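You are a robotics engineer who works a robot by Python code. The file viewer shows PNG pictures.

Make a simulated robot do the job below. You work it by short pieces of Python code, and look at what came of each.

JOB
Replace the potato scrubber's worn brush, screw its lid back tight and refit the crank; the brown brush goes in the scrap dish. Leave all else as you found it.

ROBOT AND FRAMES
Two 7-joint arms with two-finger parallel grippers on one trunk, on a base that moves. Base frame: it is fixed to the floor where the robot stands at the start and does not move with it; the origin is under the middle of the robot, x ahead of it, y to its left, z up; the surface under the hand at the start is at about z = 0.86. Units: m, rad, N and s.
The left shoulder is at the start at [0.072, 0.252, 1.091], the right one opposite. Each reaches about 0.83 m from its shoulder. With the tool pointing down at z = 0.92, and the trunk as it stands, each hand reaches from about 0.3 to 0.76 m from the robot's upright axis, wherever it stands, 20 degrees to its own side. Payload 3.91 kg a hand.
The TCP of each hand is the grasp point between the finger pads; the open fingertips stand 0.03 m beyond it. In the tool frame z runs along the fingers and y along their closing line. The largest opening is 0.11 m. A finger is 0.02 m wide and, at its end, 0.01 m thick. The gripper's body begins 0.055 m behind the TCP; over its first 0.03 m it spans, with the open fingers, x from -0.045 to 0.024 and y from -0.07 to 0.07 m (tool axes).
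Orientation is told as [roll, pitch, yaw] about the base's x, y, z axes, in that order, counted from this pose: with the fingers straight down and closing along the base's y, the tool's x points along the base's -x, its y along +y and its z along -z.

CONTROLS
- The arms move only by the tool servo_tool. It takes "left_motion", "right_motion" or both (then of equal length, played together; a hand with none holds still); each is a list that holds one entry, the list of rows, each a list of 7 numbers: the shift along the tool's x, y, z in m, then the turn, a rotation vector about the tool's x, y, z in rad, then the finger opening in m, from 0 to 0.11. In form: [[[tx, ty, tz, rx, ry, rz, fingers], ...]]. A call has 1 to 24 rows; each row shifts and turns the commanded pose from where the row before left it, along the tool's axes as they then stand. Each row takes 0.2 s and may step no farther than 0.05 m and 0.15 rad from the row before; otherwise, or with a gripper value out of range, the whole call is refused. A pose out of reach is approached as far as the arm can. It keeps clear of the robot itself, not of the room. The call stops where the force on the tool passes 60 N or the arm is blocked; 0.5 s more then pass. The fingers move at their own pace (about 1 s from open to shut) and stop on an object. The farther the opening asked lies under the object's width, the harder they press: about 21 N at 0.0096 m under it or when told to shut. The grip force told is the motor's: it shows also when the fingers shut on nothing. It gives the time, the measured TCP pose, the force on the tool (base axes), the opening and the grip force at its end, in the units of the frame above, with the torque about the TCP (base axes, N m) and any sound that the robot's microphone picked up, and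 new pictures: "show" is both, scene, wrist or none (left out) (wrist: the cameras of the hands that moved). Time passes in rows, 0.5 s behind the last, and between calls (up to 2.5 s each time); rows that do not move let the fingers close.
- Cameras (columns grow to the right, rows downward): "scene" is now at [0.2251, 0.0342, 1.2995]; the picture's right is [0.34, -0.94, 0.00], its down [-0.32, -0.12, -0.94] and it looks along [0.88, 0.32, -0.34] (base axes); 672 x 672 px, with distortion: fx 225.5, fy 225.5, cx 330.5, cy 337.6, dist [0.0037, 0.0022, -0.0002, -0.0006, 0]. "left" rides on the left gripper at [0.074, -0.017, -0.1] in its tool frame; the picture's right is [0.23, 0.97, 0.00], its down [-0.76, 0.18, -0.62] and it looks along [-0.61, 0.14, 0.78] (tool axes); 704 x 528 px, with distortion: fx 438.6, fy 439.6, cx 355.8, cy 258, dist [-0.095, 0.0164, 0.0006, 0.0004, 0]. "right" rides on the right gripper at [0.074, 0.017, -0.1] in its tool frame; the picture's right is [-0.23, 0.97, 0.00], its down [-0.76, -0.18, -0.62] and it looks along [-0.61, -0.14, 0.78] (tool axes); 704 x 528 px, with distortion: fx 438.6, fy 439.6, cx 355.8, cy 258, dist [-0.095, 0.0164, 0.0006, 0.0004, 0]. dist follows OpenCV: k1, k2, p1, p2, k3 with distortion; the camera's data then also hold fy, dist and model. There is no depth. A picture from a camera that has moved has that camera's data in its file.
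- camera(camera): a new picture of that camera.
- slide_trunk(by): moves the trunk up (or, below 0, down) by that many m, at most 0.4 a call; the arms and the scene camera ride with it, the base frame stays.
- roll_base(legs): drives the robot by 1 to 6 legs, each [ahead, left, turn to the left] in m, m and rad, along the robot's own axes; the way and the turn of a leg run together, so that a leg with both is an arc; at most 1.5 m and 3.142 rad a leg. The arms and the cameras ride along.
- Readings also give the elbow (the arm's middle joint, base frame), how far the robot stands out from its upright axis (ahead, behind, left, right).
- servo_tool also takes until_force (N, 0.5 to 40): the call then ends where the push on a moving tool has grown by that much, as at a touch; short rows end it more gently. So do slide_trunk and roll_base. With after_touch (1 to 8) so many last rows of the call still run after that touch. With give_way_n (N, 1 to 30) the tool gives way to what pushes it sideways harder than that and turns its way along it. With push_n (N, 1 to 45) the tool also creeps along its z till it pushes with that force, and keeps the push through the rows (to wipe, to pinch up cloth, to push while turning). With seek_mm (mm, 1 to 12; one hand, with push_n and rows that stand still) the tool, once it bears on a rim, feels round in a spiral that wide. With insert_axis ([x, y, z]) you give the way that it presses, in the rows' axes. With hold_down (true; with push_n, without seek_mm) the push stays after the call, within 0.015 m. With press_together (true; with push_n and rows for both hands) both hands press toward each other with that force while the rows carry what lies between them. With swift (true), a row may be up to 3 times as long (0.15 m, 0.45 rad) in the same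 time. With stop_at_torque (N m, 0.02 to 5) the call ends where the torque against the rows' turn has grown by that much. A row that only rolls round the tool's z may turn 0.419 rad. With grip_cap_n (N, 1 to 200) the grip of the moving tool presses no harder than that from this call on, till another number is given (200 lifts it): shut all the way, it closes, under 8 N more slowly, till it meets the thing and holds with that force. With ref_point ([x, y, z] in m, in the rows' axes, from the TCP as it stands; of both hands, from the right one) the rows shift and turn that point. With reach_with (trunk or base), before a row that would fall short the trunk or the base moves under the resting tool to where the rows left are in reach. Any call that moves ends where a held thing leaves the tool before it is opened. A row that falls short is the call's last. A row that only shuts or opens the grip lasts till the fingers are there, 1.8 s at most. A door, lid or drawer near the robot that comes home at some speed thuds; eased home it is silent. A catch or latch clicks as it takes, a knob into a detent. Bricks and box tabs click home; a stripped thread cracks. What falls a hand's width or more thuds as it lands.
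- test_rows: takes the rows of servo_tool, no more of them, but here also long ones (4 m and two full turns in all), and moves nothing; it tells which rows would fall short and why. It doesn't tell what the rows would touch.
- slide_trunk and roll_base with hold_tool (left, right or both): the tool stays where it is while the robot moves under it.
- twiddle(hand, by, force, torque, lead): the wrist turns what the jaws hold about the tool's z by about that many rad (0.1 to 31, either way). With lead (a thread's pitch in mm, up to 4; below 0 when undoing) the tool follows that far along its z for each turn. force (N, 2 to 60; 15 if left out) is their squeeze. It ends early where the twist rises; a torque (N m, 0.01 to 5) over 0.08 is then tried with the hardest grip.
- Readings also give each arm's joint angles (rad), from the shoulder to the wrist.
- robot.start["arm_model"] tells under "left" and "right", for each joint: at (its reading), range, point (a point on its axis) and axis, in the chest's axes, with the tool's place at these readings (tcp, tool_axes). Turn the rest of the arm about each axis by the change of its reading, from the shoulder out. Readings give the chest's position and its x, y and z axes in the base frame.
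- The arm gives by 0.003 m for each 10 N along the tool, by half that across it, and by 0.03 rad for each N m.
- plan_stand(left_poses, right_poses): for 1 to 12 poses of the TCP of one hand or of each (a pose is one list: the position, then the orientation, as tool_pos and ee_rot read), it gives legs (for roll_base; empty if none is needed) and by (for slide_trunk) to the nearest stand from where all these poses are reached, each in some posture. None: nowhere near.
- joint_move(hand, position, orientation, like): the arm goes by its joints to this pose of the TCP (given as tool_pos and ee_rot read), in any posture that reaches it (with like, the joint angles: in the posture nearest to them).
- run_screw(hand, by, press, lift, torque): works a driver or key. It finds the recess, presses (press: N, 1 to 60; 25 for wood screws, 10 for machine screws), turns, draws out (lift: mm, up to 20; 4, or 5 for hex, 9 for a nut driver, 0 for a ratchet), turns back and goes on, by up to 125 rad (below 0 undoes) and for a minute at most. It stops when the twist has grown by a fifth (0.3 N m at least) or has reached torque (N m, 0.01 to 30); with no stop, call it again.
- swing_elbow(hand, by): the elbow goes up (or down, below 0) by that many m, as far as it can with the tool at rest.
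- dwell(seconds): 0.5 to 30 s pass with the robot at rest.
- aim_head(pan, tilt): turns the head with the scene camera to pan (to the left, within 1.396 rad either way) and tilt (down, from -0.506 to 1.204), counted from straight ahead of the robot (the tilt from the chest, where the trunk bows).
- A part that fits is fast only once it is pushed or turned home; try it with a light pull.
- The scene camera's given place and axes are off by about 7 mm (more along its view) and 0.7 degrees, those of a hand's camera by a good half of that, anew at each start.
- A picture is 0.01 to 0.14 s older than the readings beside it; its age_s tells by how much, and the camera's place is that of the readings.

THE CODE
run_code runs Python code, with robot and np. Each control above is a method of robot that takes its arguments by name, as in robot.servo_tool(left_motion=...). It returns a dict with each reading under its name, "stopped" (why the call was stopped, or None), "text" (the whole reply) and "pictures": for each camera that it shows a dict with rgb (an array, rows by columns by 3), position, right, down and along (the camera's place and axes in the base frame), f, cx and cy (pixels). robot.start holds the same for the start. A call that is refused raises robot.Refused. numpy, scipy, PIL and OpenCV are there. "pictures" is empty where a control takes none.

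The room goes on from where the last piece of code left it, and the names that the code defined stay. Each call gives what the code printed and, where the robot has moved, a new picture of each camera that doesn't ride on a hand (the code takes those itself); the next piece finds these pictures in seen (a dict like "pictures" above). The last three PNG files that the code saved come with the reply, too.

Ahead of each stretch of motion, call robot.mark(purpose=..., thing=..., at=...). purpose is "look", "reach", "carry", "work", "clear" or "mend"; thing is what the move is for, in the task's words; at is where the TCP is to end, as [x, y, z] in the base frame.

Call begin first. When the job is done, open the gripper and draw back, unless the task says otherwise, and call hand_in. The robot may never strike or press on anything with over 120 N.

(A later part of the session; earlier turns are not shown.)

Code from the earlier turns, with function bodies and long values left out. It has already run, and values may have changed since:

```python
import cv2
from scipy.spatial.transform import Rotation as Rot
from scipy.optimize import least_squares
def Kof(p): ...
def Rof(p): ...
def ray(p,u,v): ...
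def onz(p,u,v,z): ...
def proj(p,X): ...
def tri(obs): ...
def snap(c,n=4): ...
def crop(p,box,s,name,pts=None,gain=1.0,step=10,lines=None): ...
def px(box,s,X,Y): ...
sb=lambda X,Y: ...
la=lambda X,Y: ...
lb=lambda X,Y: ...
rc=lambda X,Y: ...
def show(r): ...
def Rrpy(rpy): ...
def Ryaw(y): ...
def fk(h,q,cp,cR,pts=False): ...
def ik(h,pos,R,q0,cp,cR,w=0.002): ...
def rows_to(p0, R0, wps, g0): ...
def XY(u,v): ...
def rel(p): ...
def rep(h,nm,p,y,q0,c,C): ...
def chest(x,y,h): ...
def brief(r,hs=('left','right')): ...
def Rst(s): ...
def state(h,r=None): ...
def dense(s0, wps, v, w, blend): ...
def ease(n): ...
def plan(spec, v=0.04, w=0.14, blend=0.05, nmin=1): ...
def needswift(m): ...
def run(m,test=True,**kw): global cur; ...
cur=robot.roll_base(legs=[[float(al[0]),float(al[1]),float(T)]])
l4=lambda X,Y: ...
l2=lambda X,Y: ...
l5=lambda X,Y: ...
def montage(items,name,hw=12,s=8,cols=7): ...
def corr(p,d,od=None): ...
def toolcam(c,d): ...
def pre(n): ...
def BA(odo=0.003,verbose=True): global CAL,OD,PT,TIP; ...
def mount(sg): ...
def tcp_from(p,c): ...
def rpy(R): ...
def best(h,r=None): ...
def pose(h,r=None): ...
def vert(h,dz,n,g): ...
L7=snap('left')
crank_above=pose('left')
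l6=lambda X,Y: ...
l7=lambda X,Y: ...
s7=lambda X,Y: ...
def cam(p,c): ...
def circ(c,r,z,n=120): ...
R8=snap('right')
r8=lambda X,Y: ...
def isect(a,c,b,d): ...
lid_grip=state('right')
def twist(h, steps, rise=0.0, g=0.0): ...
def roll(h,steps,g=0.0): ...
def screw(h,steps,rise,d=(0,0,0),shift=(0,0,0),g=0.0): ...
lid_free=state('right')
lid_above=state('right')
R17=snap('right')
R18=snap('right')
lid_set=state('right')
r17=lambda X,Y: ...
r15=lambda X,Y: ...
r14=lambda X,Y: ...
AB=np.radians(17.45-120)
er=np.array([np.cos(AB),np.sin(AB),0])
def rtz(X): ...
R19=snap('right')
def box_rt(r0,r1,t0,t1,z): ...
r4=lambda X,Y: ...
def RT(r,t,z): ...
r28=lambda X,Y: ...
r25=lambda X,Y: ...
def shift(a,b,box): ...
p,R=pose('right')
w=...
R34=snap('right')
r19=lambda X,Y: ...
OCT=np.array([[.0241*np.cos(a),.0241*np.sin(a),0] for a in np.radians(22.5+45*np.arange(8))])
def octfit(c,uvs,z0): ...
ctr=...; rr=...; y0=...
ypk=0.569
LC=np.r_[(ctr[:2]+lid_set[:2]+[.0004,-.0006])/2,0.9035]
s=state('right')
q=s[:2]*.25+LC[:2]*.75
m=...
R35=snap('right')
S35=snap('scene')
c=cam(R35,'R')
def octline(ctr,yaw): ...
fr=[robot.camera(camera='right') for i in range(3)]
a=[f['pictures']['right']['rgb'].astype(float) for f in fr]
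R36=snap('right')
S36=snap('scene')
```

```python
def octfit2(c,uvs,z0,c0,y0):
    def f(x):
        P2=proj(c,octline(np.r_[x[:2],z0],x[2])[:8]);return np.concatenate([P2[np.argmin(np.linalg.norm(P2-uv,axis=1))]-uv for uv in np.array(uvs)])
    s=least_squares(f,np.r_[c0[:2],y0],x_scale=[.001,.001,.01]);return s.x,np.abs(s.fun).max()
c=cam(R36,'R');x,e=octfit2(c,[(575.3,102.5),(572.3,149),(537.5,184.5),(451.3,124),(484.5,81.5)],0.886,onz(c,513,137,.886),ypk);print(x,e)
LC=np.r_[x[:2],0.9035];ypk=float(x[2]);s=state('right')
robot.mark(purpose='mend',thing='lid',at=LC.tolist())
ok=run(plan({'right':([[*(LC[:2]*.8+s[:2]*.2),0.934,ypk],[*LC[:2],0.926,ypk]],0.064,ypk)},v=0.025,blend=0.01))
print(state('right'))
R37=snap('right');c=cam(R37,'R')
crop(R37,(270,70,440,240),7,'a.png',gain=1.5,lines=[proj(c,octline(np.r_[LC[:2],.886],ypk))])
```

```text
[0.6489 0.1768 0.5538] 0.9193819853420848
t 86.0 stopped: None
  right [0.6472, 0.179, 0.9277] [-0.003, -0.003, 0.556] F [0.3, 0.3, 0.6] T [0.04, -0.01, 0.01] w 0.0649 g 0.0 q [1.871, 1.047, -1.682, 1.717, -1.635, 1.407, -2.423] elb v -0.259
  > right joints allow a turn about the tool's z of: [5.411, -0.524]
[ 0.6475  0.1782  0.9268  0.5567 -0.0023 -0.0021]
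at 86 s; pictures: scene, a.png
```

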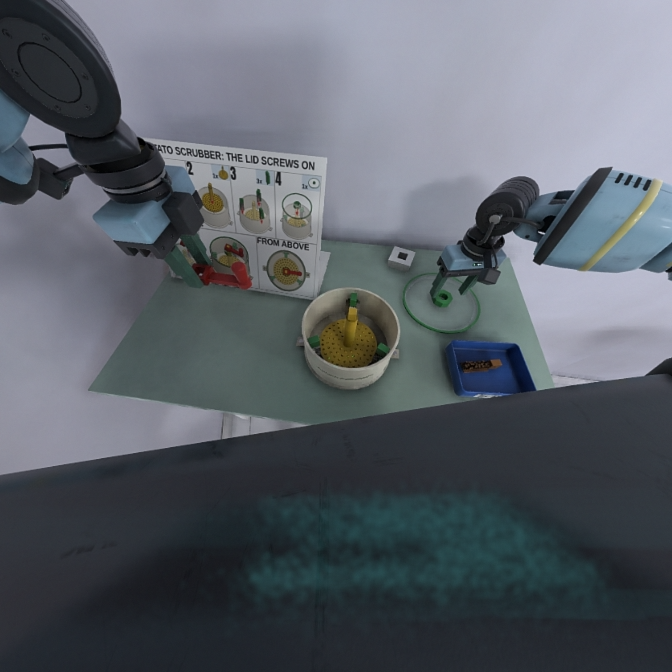

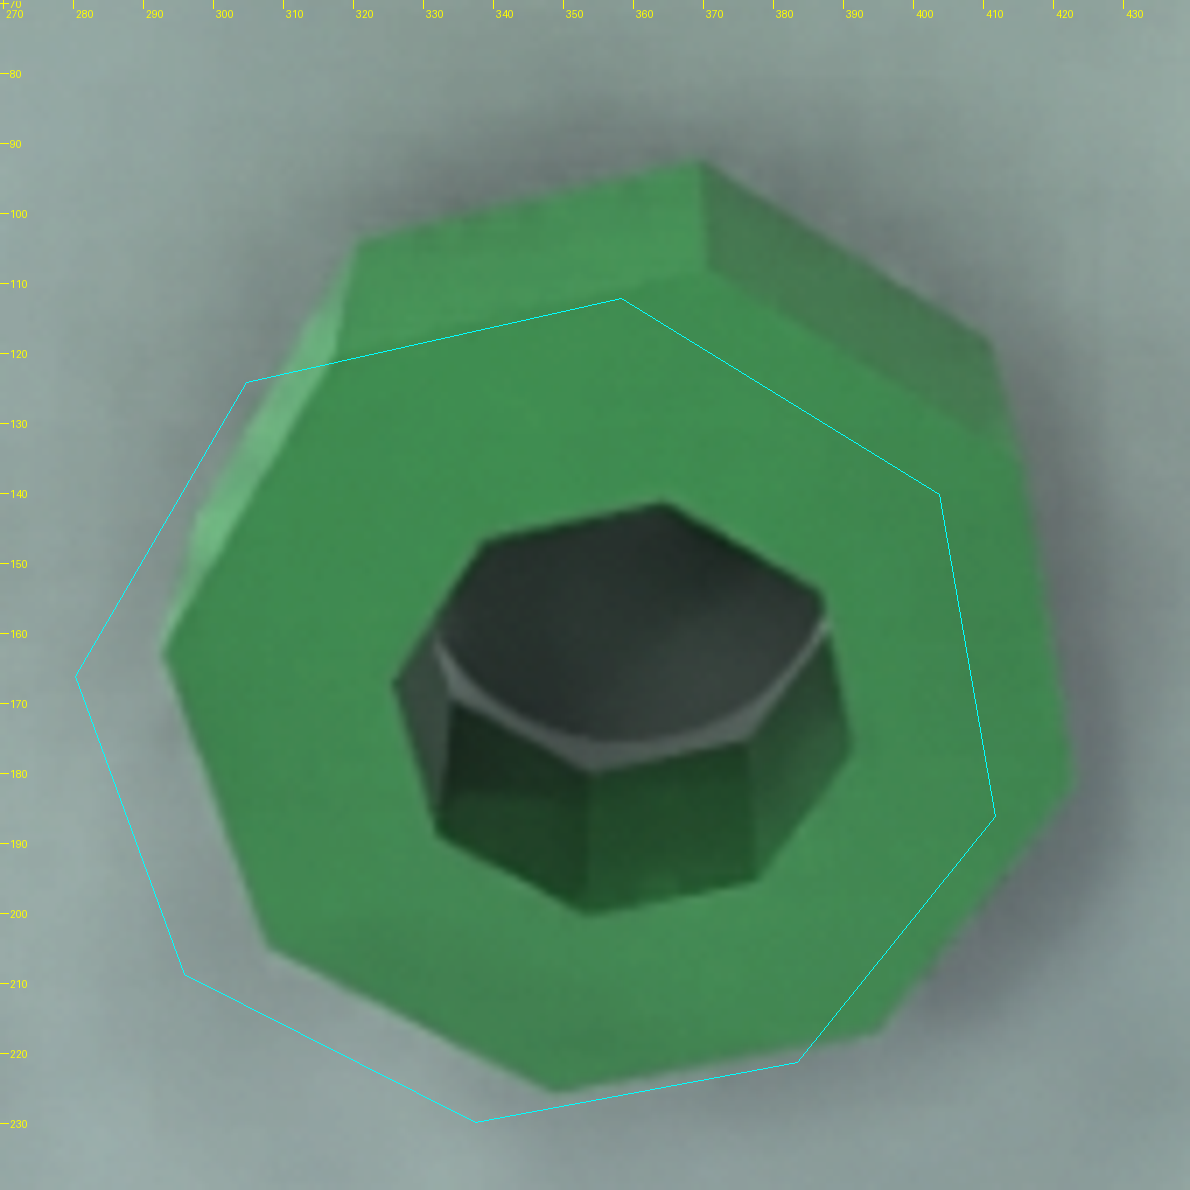

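```python
r37=lambda X,Y:px((270,70),7,X,Y)
R38=snap('right',2);print('moved',shift(R37,R38,(285,85,430,230)))
x,e=octfit2(cam(R37,'R'),[r37(*q) for q in [(336,350),(709,268),(1018,460),(1077,783),(879,1032),(554,1094),(268,945),(161,653)]],0.886,LC,ypk);print(x,e)
LC=np.r_[x[:2],0.9037];ypk=float(x[2])
robot.mark(purpose='reach',thing='lid',at=LC.tolist())
m=plan({'right':([[*LC[:2],0.918,ypk],[*LC,ypk]],0.06,ypk)},v=0.013,blend=0.004)
m['right_motion'][0].append([0,0,0,0,0,0,0.0])
ok=run(m);lid_pick=state('right');print(lid_pick)
R39=snap('right')
print('against the earlier grip',shift(R18,R39,(295,115,405,270)))
crop(R39,(0,0,704,400),2,'a.png',step=50,gain=1.1)
```

```text
moved (array([0.01, 0.01]), 1.0)
[0.6458 0.1803 0.5627] 1.3472287113373795
t 87.8 stopped: None
  right [0.6465, 0.18, 0.9042] [-0.003, -0.002, 0.561] F [0.3, 0.1, -0.1] T [-0.06, -0.1, 0.06] w 0.0439 g 20.8 q [1.826, 1.035, -1.691, 1.7, -1.663, 1.36, -2.426] elb v -0.256
  > right joints allow a turn about the tool's z of: [5.411, -0.524]
[ 0.6469  0.1797  0.9033  0.5611 -0.0013 -0.003 ]
against the earlier grip (array([-0.14,  0.36]), 0.748)
at 88 s; pictures: scene, a.png
```

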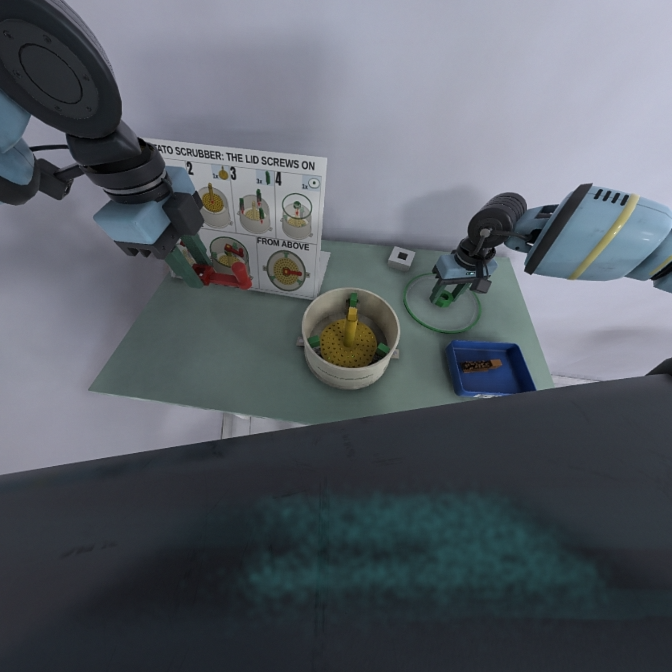

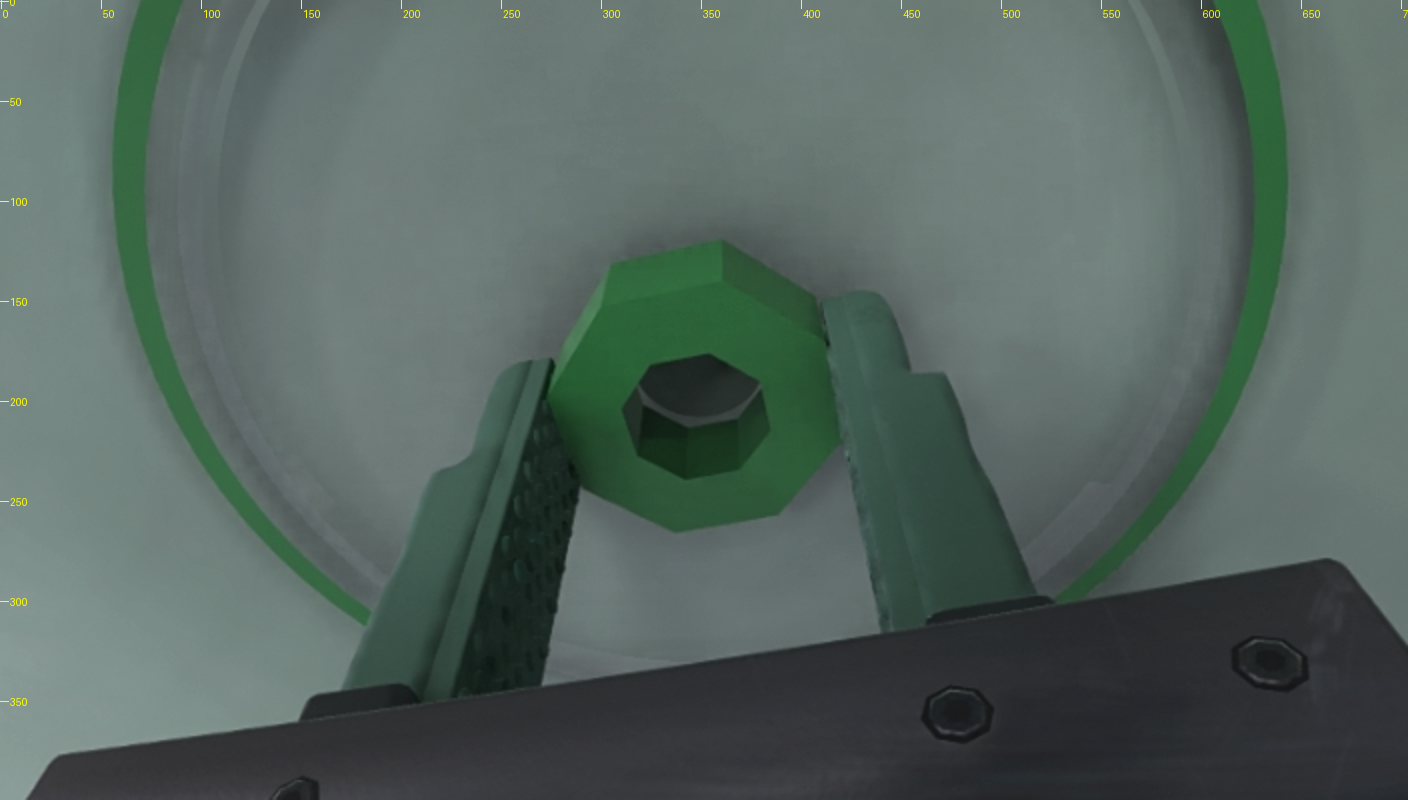

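```python
A2=np.array([0.4140,0.3483]);yon=1.73;s=state('right')
m=plan({'right':([[*s[:2],0.97,ypk],[*(s[:2]*.8+A2*.2),1.08,0.85],[*A2,1.082,yon],[*A2,1.046,yon]],0.0,ypk)},blend=0.03,v=0.04)
robot.mark(purpose='carry',thing='lid',at=[*A2,1.005])
ok=run(m);print(state('right'))
R40=snap('right')
crop(R40,(0,0,704,400),2,'a.png',step=50,gain=1.2);crop(R40,(300,150,400,250),9,'b.png',gain=2)
def rimfit(p,c,r=0.096,z=0.964,c0=None):
    # outer edge of the tub's white rim against the table
    g=p['rgb'].astype(np.float32);f=g[...,0];pts=[]
    for a in np.linspace(0,2*np.pi,180,endpoint=False):
        rs=np.linspace(r-.003,r+.004,57);X=np.c_[A2[0]+rs*np.cos(a),A2[1]+rs*np.sin(a),np.full(57,z)];uv=proj(c,X).astype(np.float32)
        if uv[:,1].min()<3 or uv[:,1].max()>305: continue
        v=cv2.remap(f,uv[None,:,0],uv[None,:,1],cv2.INTER_LINEAR)[0];d=v[:-6]-v[6:];i=np.argmax(d)
        if d[i]>12: pts.append(X[i+3,:2])
    pts=np.array(pts);s=least_squares(lambda x:np.linalg.norm(pts-x[:2],axis=1)-x[2],[*A2,r],loss='cauchy',f_scale=.0002,x_scale=.001);return s.x,len(pts),np.median(np.abs(s.fun))
for p in (R17,R40):
    x,n,e=rimfit(p,cam(p,'R'));t,R=tcp_from(p,'R');print(x,n,e,'in tool',R.T@(np.r_[x[:2],0.964]-t))
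```

```text
t 91.1 stopped: None
  right [0.4133, 0.348, 1.0472] [0.001, -0.004, 1.731] F [0.3, -0.1, -1.8] T [0.0, 0.02, -0.02] w 0.0439 g 21.4 q [2.066, 0.527, -1.543, 2.04, -1.442, 1.597, -2.759] elb v -0.102
  > right joints allow a turn about the tool's z of: [6.283, -0.175]
[0.413  0.3478 1.0457 1.7304 0.0049 0.0013]
[0.4133 0.3475 0.0962] 97 7.852685126361059e-05 in tool [-0.     -0.0001  0.0808]
[0.4143 0.3474 0.0958] 97 9.520444708949194e-05 in tool [ 0.0005 -0.001   0.0805]
at 91 s; pictures: scene, a.png, b.png
```

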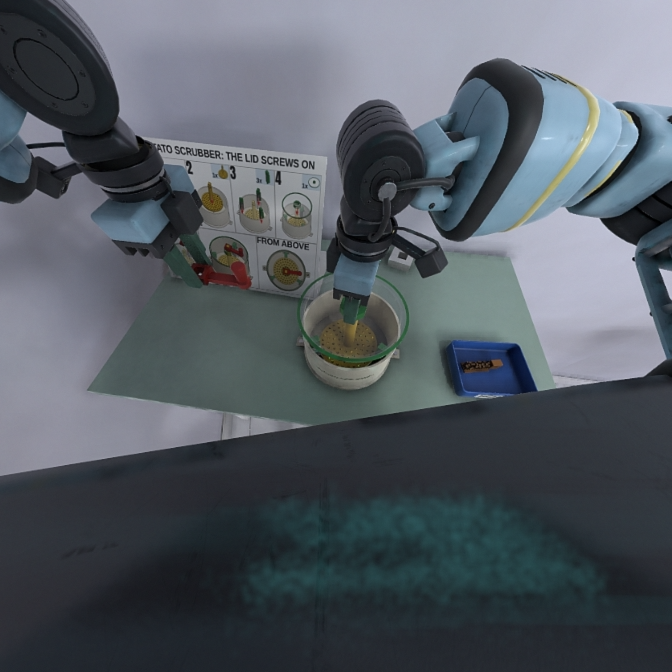

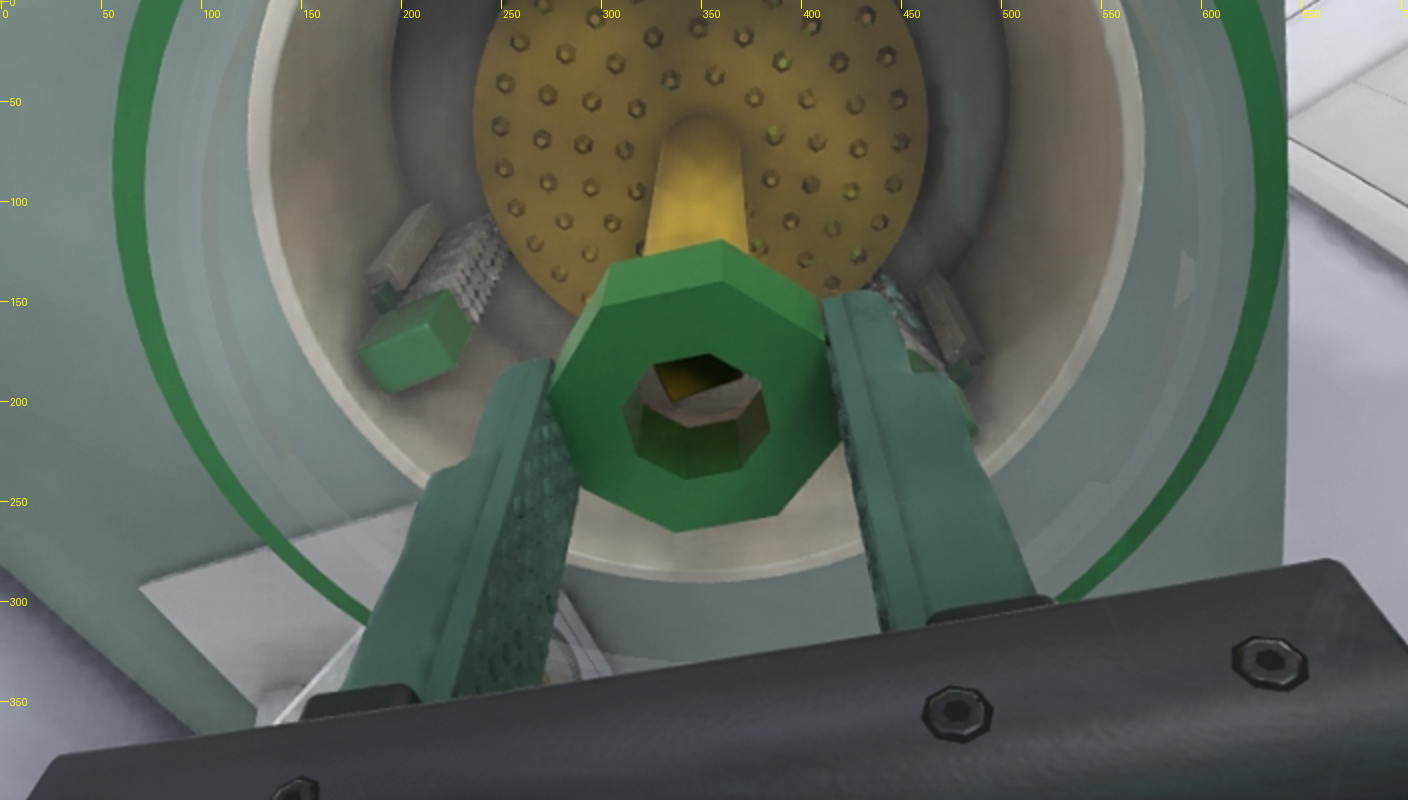

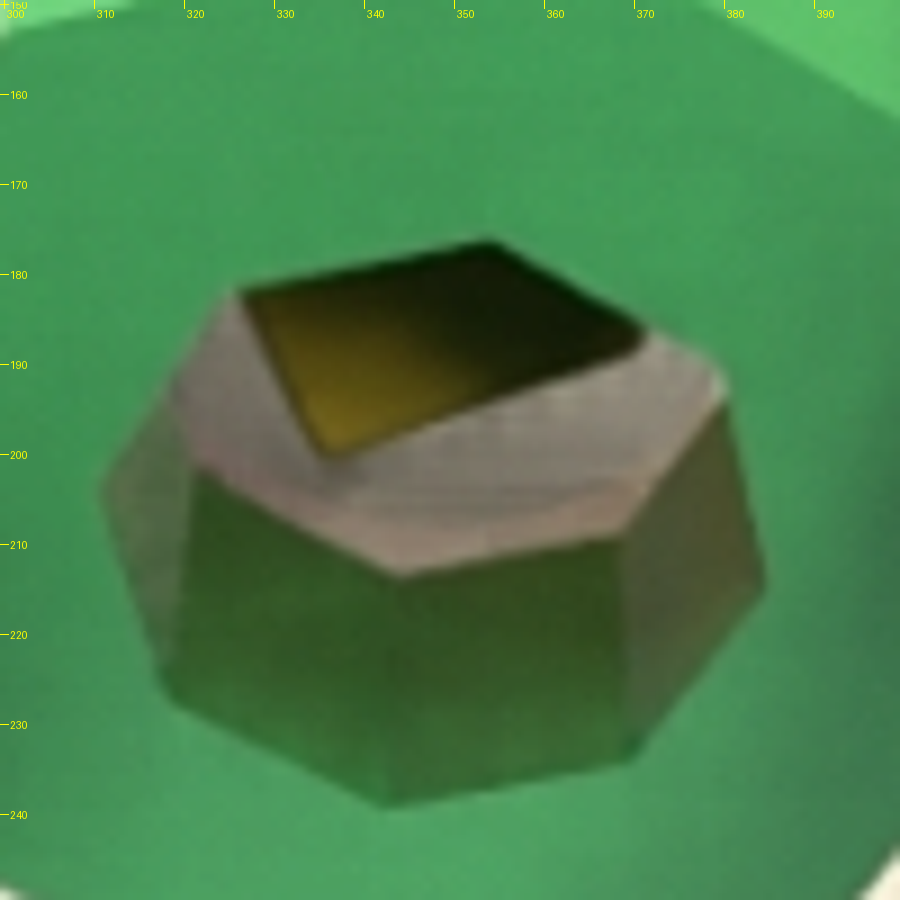

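```python
p,R=pose('right');sh=R@np.array([0,-0.0009,0])
zs=[.002,.006,.011,.016,.021,.026,.031,.035,.038,.041,.044,.047,.049]
m={'right_motion':[rows_to(p,R,[(p+sh-[0,0,z],R,0.0) for z in zs],0)]}
ok=run(m,until_force=6);lid_on=state('right');print(lid_on)
R41=snap('right')
crop(R41,(0,0,704,400),2,'a.png',step=50,gain=1.2)
```

```text
t 94.0 stopped: stopped in row 12 (right hand): the force on the tool changed by as much as was asked; the commanded pose now lies on the row's line, as far along as the tool got
  right [0.4143, 0.3489, 1.0061] [-0.001, -0.003, 1.731] F [-0.6, -0.4, 0.5] T [-0.07, -0.15, -0.05] w 0.0439 g 21.3 q [1.995, 0.529, -1.592, 2.047, -1.534, 1.552, -2.756] elb v -0.102
  > right joints allow a turn about the tool's z of: [5.76, -0.175]
  > stopped in row 12 (right hand): the force on the tool changed by as much as was asked; the commanded pose now lies on the row's line, as far along as the tool got
[ 0.4139  0.3482  1.0053  1.73    0.0025 -0.0003]
at 94 s; pictures: scene, a.png
```

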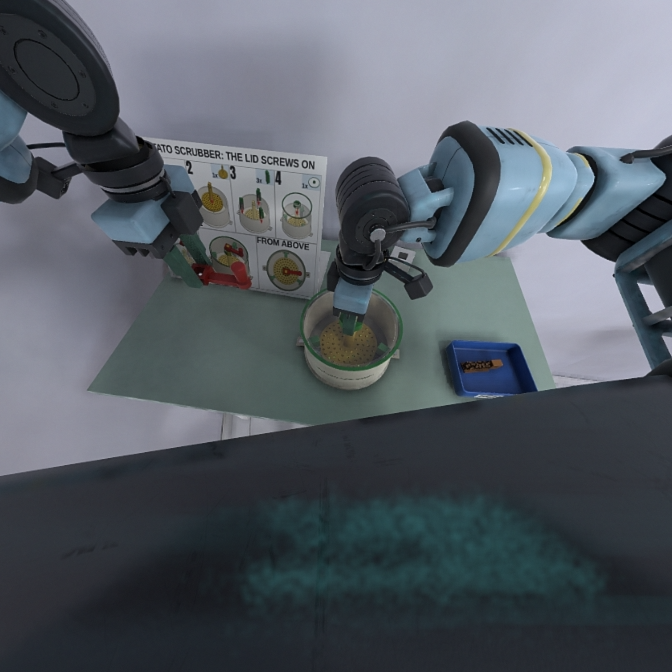

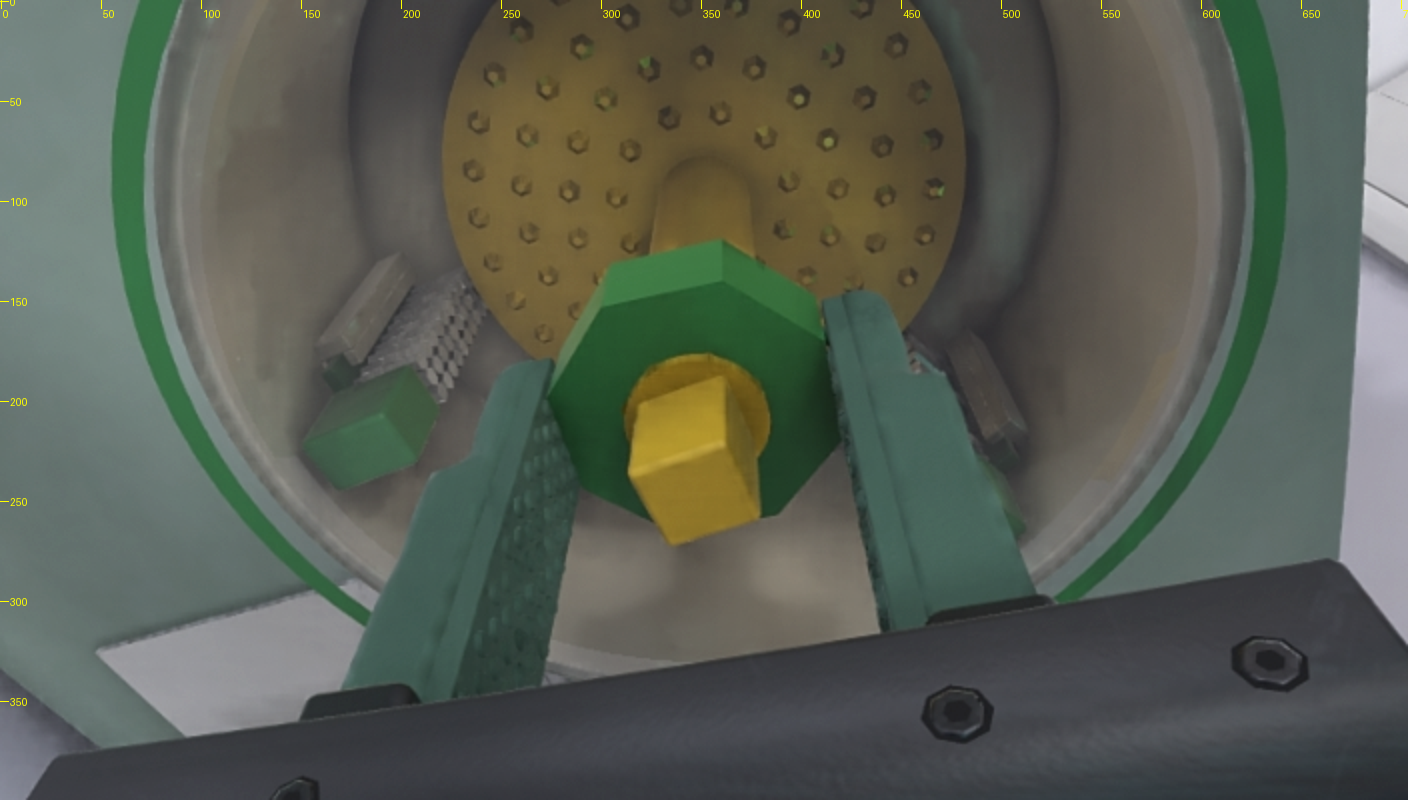

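```python
robot.mark(purpose='work',thing='lid',at=[*A2,1.001])
st1=-np.array([.08,.15,.25]+[.33]*14+[.2,.1]);print(st1.sum())
m=screw('right',st1,0.00048,d=(-0.0003,0,0),shift=(0,0,-0.001))
ok=run(m,stop_at_torque=0.8);s1=state('right');print(s1)
R42=snap('right')
crop(R42,(0,0,704,400),2,'a.png',step=50,gain=1.2)
```

```text
-5.4
t 98.2 stopped: None
  right [0.4147, 0.3476, 1.0021] [0.0, -0.004, 2.607] F [-0.6, 0.4, 3.3] T [0.05, -0.07, 0.04] w 0.0439 g 21.2 q [2.054, 0.524, -1.674, 2.042, -1.506, 1.482, 2.644] elb v -0.1
  > right joints allow a turn about the tool's z of: [0.349, -5.585]
[0.4151 0.3479 1.0026 2.6062 0.0027 0.0027]
at 98 s; pictures: scene, a.png
```

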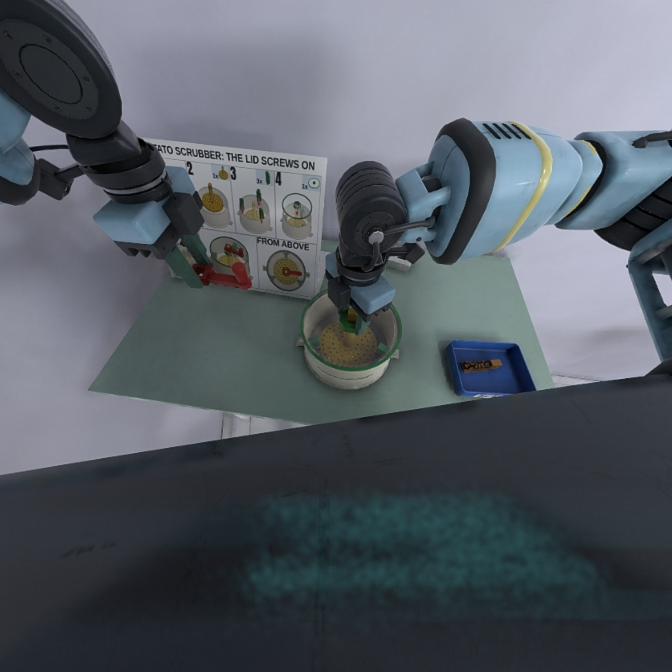

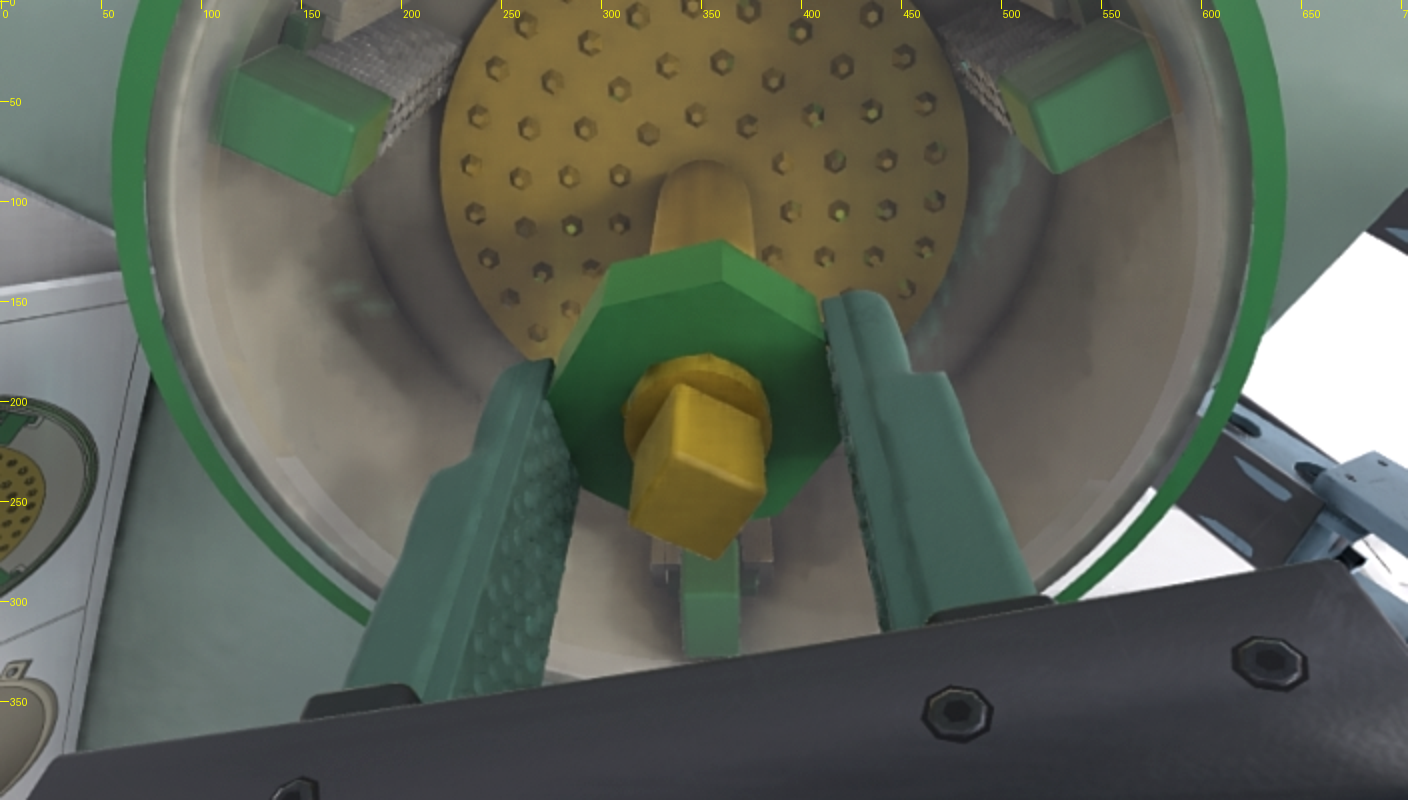

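```python
back=np.array([.2]+[.4]*7+[.14]);back*=np.pi/back.sum()
rows=[[0,0,-0.001,0,0,0,0.0],[0,0,0,0,0,0,0.058]]+roll('right',back,0.058)['right_motion'][0]+[[0,0,0,0,0,0,0.05],[0,0,0,0,0,0,0.0]]
ok=run({'right_motion':[rows]},swift=False);s2=state('right');print(s2)
R43=snap('right')
if ok and not cur['stopped'] and abs(cur['right_gripper_width']-.044)<.001:
    st2=-np.array([.12,.22,.25,.22,.18]+[.13]*9+[.08]*10);print(st2.sum())
    m=screw('right',st2,0.00048,d=(0.0003,0,0),shift=(0,0,-0.0005))
    ok=run(m,stop_at_torque=0.7);s3=state('right');print(s3,'turned',(s2[3]-s3[3])%(2*np.pi))
R44=snap('right')
crop(R44,(0,0,704,400),2,'a.png',step=50,gain=1.2)
```

```text
t 102.1 stopped: None
  right [0.4152, 0.3476, 1.0003] [-0.002, 0.001, -0.526] F [-0.2, -0.5, 0.4] T [-0.02, 0.0, 0.04] w 0.0439 g 21.5 q [1.997, 0.525, -1.614, 2.042, -1.536, 1.534, -0.503] elb v -0.097
  > left_mean force: [0.12, 0.21, -0.64]
  > right_mean force: [-0.44, -0.72, 0.33]
  > right joints allow a turn about the tool's z of: [3.491, -2.443]
[ 0.4151  0.348   1.0013 -0.5257 -0.0002  0.0013]
-2.96
t 106.5 stopped: stopped in row 20 (right hand): the torque grew by the amount asked; the commanded pose is now the measured one
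  right [0.4127, 0.3474, 1.0006] [-0.002, -0.001, -3.029] F [-0.5, -0.3, 0.2] T [-0.12, 0.04, -0.02] w 0.0442 g 21.4 q [2.046, 0.522, -1.662, 2.051, -1.515, 1.494, 2.009] elb v -0.096
  > right joints allow a turn about the tool's z of: [1.047, -4.887]
  > stopped in row 20 (right hand): the torque grew by the amount asked; the commanded pose is now the measured one
[ 0.4128  0.3478  1.     -3.0296  0.0014  0.0002] turned 2.503892894286547
at 107 s; pictures: scene, a.png
```

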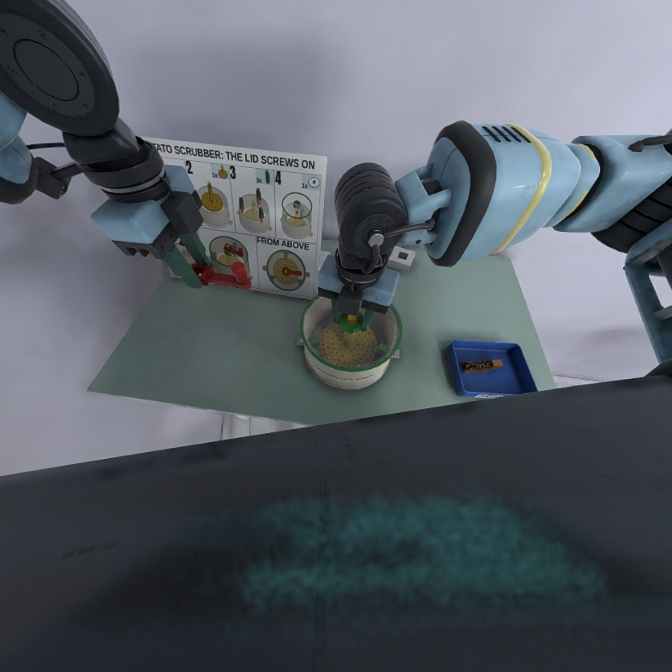

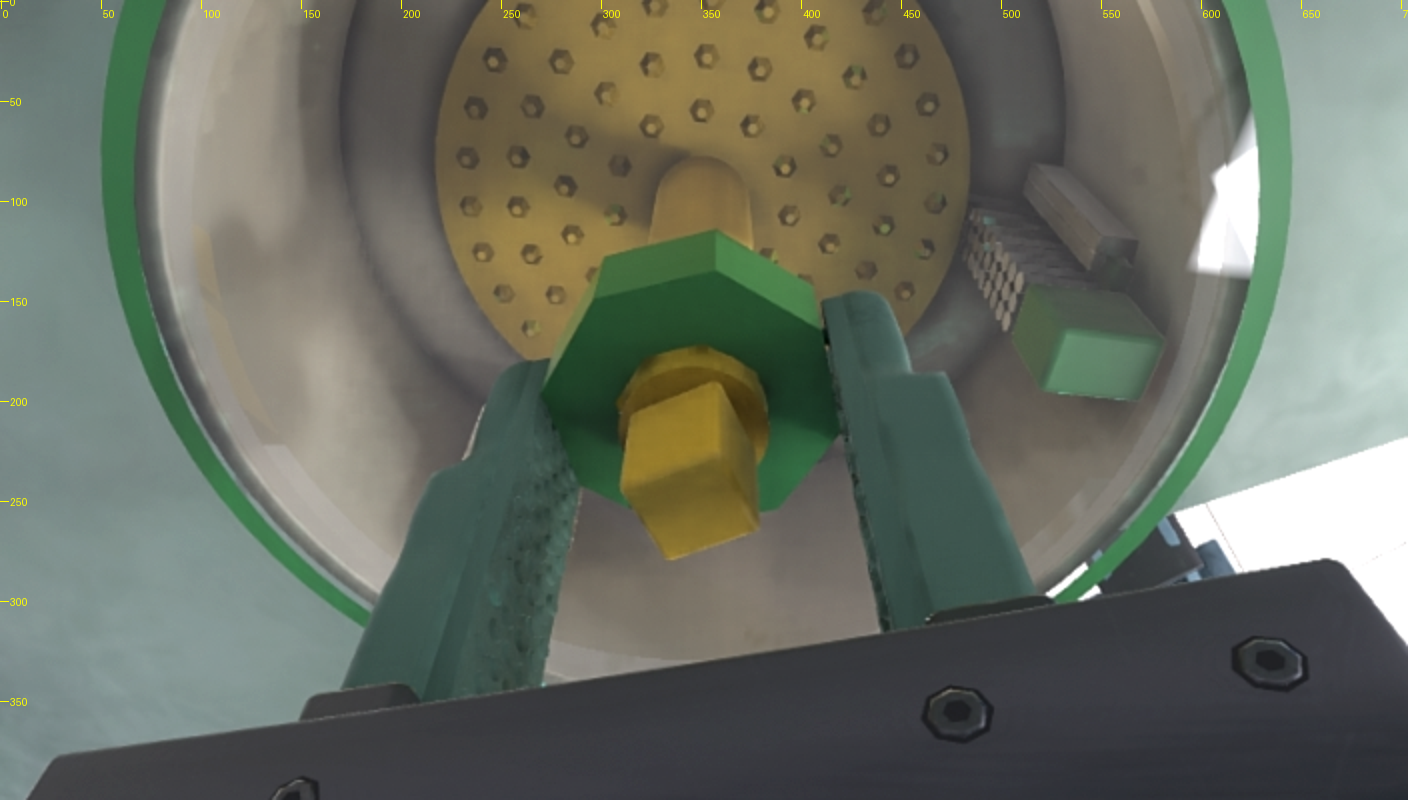

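```python
m=screw('right',[-.025,-.025,-.02,-.01],0.0,d=(0.0008,0,0));m['right_motion'][0]+=[[0,0,0,0,0,0,0.0]]*2
ok=run(m,test=False,stop_at_torque=1.6);s4=state('right');print(s4,'turned',s3[3]-s4[3])
R45=snap('right')
crop(R44,(250,100,450,290),6,'a.png',gain=1.6);crop(R45,(250,100,450,290),6,'b.png',gain=1.6)
```

```text
t 108.6 stopped: None
  right [0.4122, 0.3475, 1.0006] [0.0, 0.002, -3.076] F [-3.1, -1.3, -0.1] T [0.07, 0.04, 0.9] w 0.0447 g 20.5 q [2.046, 0.52, -1.66, 2.049, -1.515, 1.496, 2.056] elb v -0.096
  > left_mean force: [-0.05, -0.32, -0.24]
  > right_mean force: [-2.25, -1.16, 0.31]
  > right joints allow a turn about the tool's z of: [0.873, -5.061]
[ 0.4119  0.3481  1.0004 -3.0758  0.0003 -0.0012] turned 0.04620921883080964
at 109 s; pictures: scene, a.png, b.png
```

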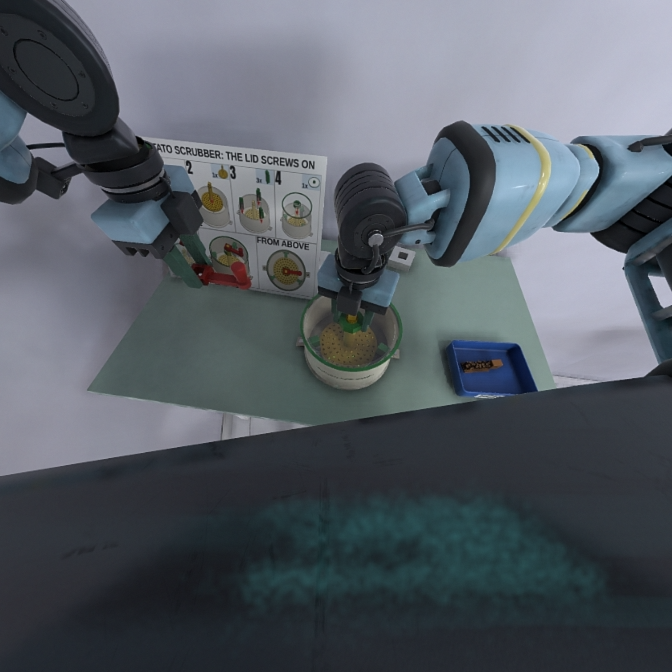

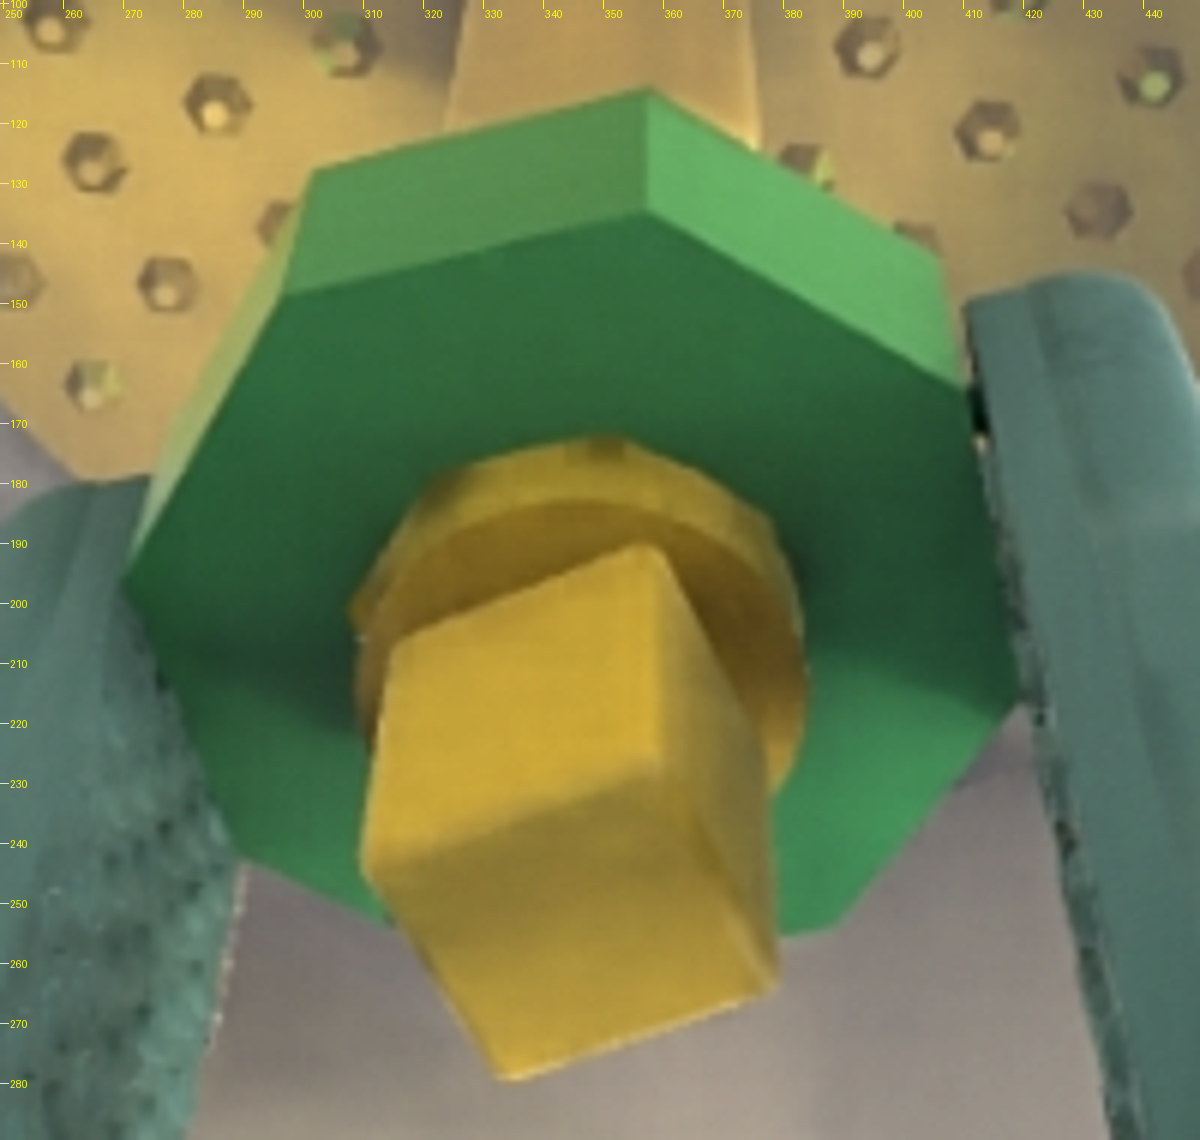

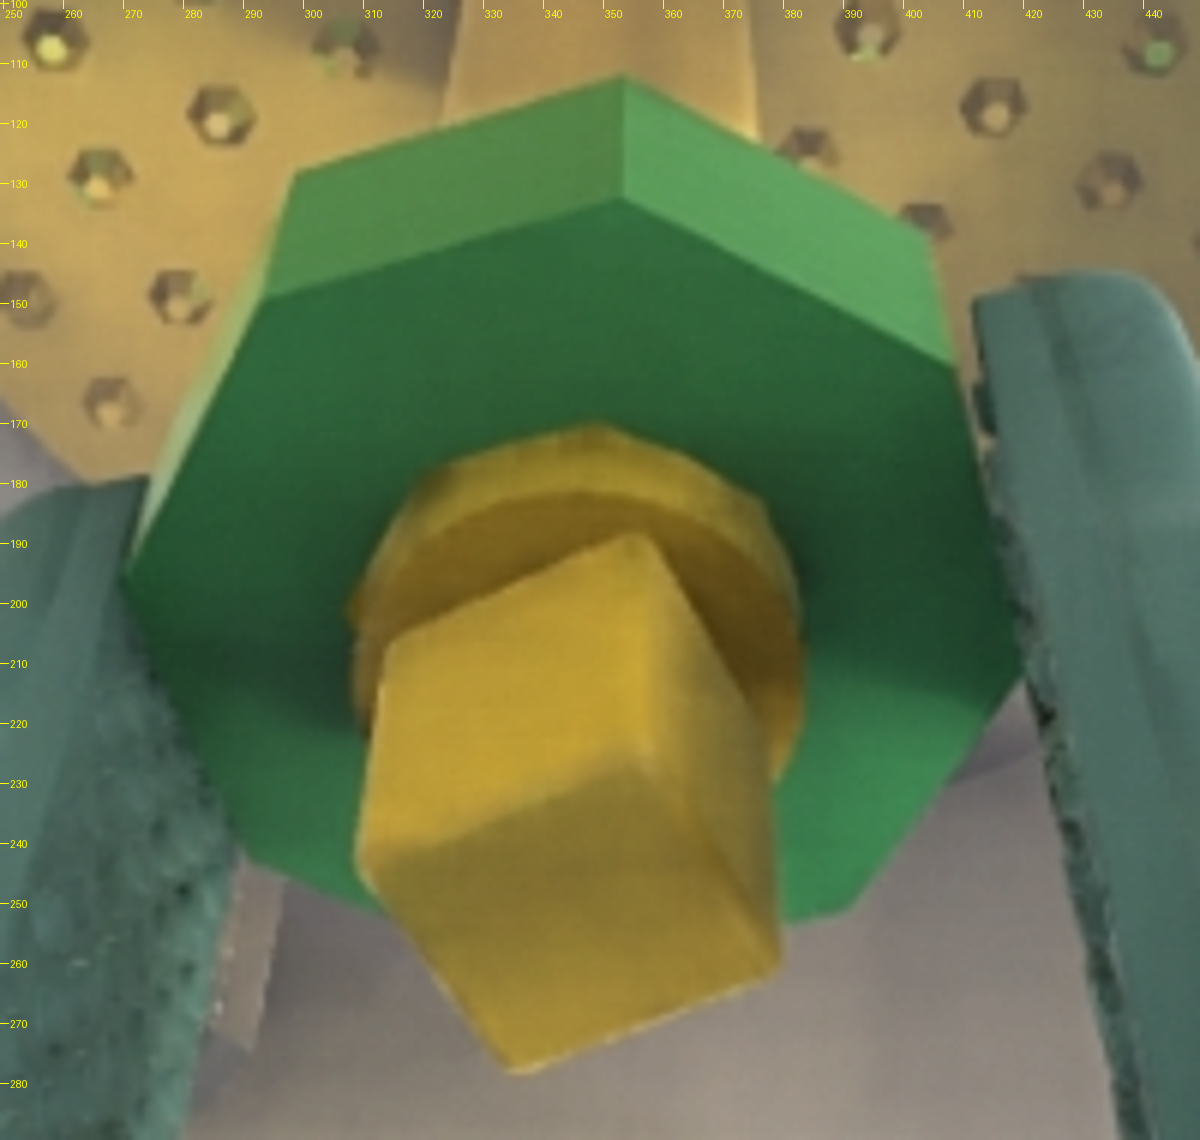

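```python
def sqfit(c,uvs,z=1.0086):
    V=np.array([onz(c,*uv,z) for uv in uvs]);ctr=V.mean(0);an=np.arctan2(*(V-ctr).T[1::-1]);return ctr,np.degrees(np.angle(np.exp(4j*(an-np.pi/4)).sum())/4),np.linalg.norm(V-ctr,axis=1).mean()*2**.5
print('now',sqfit(cam(R44,'R'),[r19(*q) for q in [(355,868),(503,1086),(782,990),(655,765)]]))
print('before',sqfit(cam(R8,'R'),[r8(419,762),r8(664,1056),r8(722,810),r8(386,1016)]))
RW=np.r_[XY(0.58,-0.05),1.10]
robot.mark(purpose='clear',thing='lid',at=RW.tolist())
s=state('right')
m=vert('right',0.05,3,0.064);m['right_motion'][0].insert(0,[0,0,0,0,0,0,0.064])
ok=run(m,test=False)
R46=snap('right')
CA=np.array([0.4147,0.3486]);ycr=-1.26
robot.mark(purpose='carry',thing='crank',at=[*CA,1.0234])
m=plan({'right':([[*(s[:2]+[.02,-.025]),1.075,s[3]],[*RW,s[3]]],0.064,s[3]),'left':([[*(CA+[-.004,.012]),1.072,ycr],[*CA,1.0503,ycr]],0.0,ycr)},blend=0.025,v=0.035)
ok=run(m);print(state('left'),crank_above[0])
L47=snap('left')
print('crank in hand',shift(L7,L47,(290,165,390,260)))
crop(L47,(200,40,500,370),4,'a.png',gain=1.3,step=20);crop(R46,(270,50,440,210),7,'b.png',gain=1.3)
```

```text
now (array([0.4147, 0.348 , 1.0086]), np.float64(17.80151202788024), np.float64(0.014145912822203805))
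before (array([0.4131, 0.3485, 1.0086]), np.float64(17.276543385744873), np.float64(0.01466414575600541))
t 110.3 stopped: None
  right [0.4125, 0.3489, 1.0503] [-0.003, 0.001, -3.111] F [0.4, 0.0, -0.4] T [-0.02, -0.01, -0.02] w 0.0641 g 0.1 q [2.119, 0.522, -1.585, 2.032, -1.405, 1.567, 2.077] elb v -0.102
  > right joints allow a turn about the tool's z of: [0.873, -5.061]
t 112.8 stopped: None
  right [0.5705, 0.1285, 1.0992] [-0.002, 0.0, -3.074] F [0.7, 0.8, -0.4] T [0.01, 0.02, -0.02] w 0.0641 g 0.0 q [2.201, 1.248, -1.532, 2.051, -1.365, 1.778, 1.356] elb v -0.305
  left [0.4159, 0.3474, 1.0484] [-0.001, -0.004, -1.266] F [0.2, 0.2, -0.4] T [0.05, 0.0, -0.02] w 0.0297 g 20.9 q [2.112, -0.005, -1.585, 1.59, 1.738, -1.552, -0.269] elb v 0.495
  > left joints allow a turn about the tool's z of: [2.618, -3.316]
  > right joints allow a turn about the tool's z of: [1.571, -4.363]
[ 0.4164  0.349   1.0488 -1.2649 -0.0028  0.0009] [0.4147 0.3486 1.0503]
crank in hand (array([-0.1 ,  0.49]), 0.977)
at 113 s; pictures: scene, a.png, b.png
```

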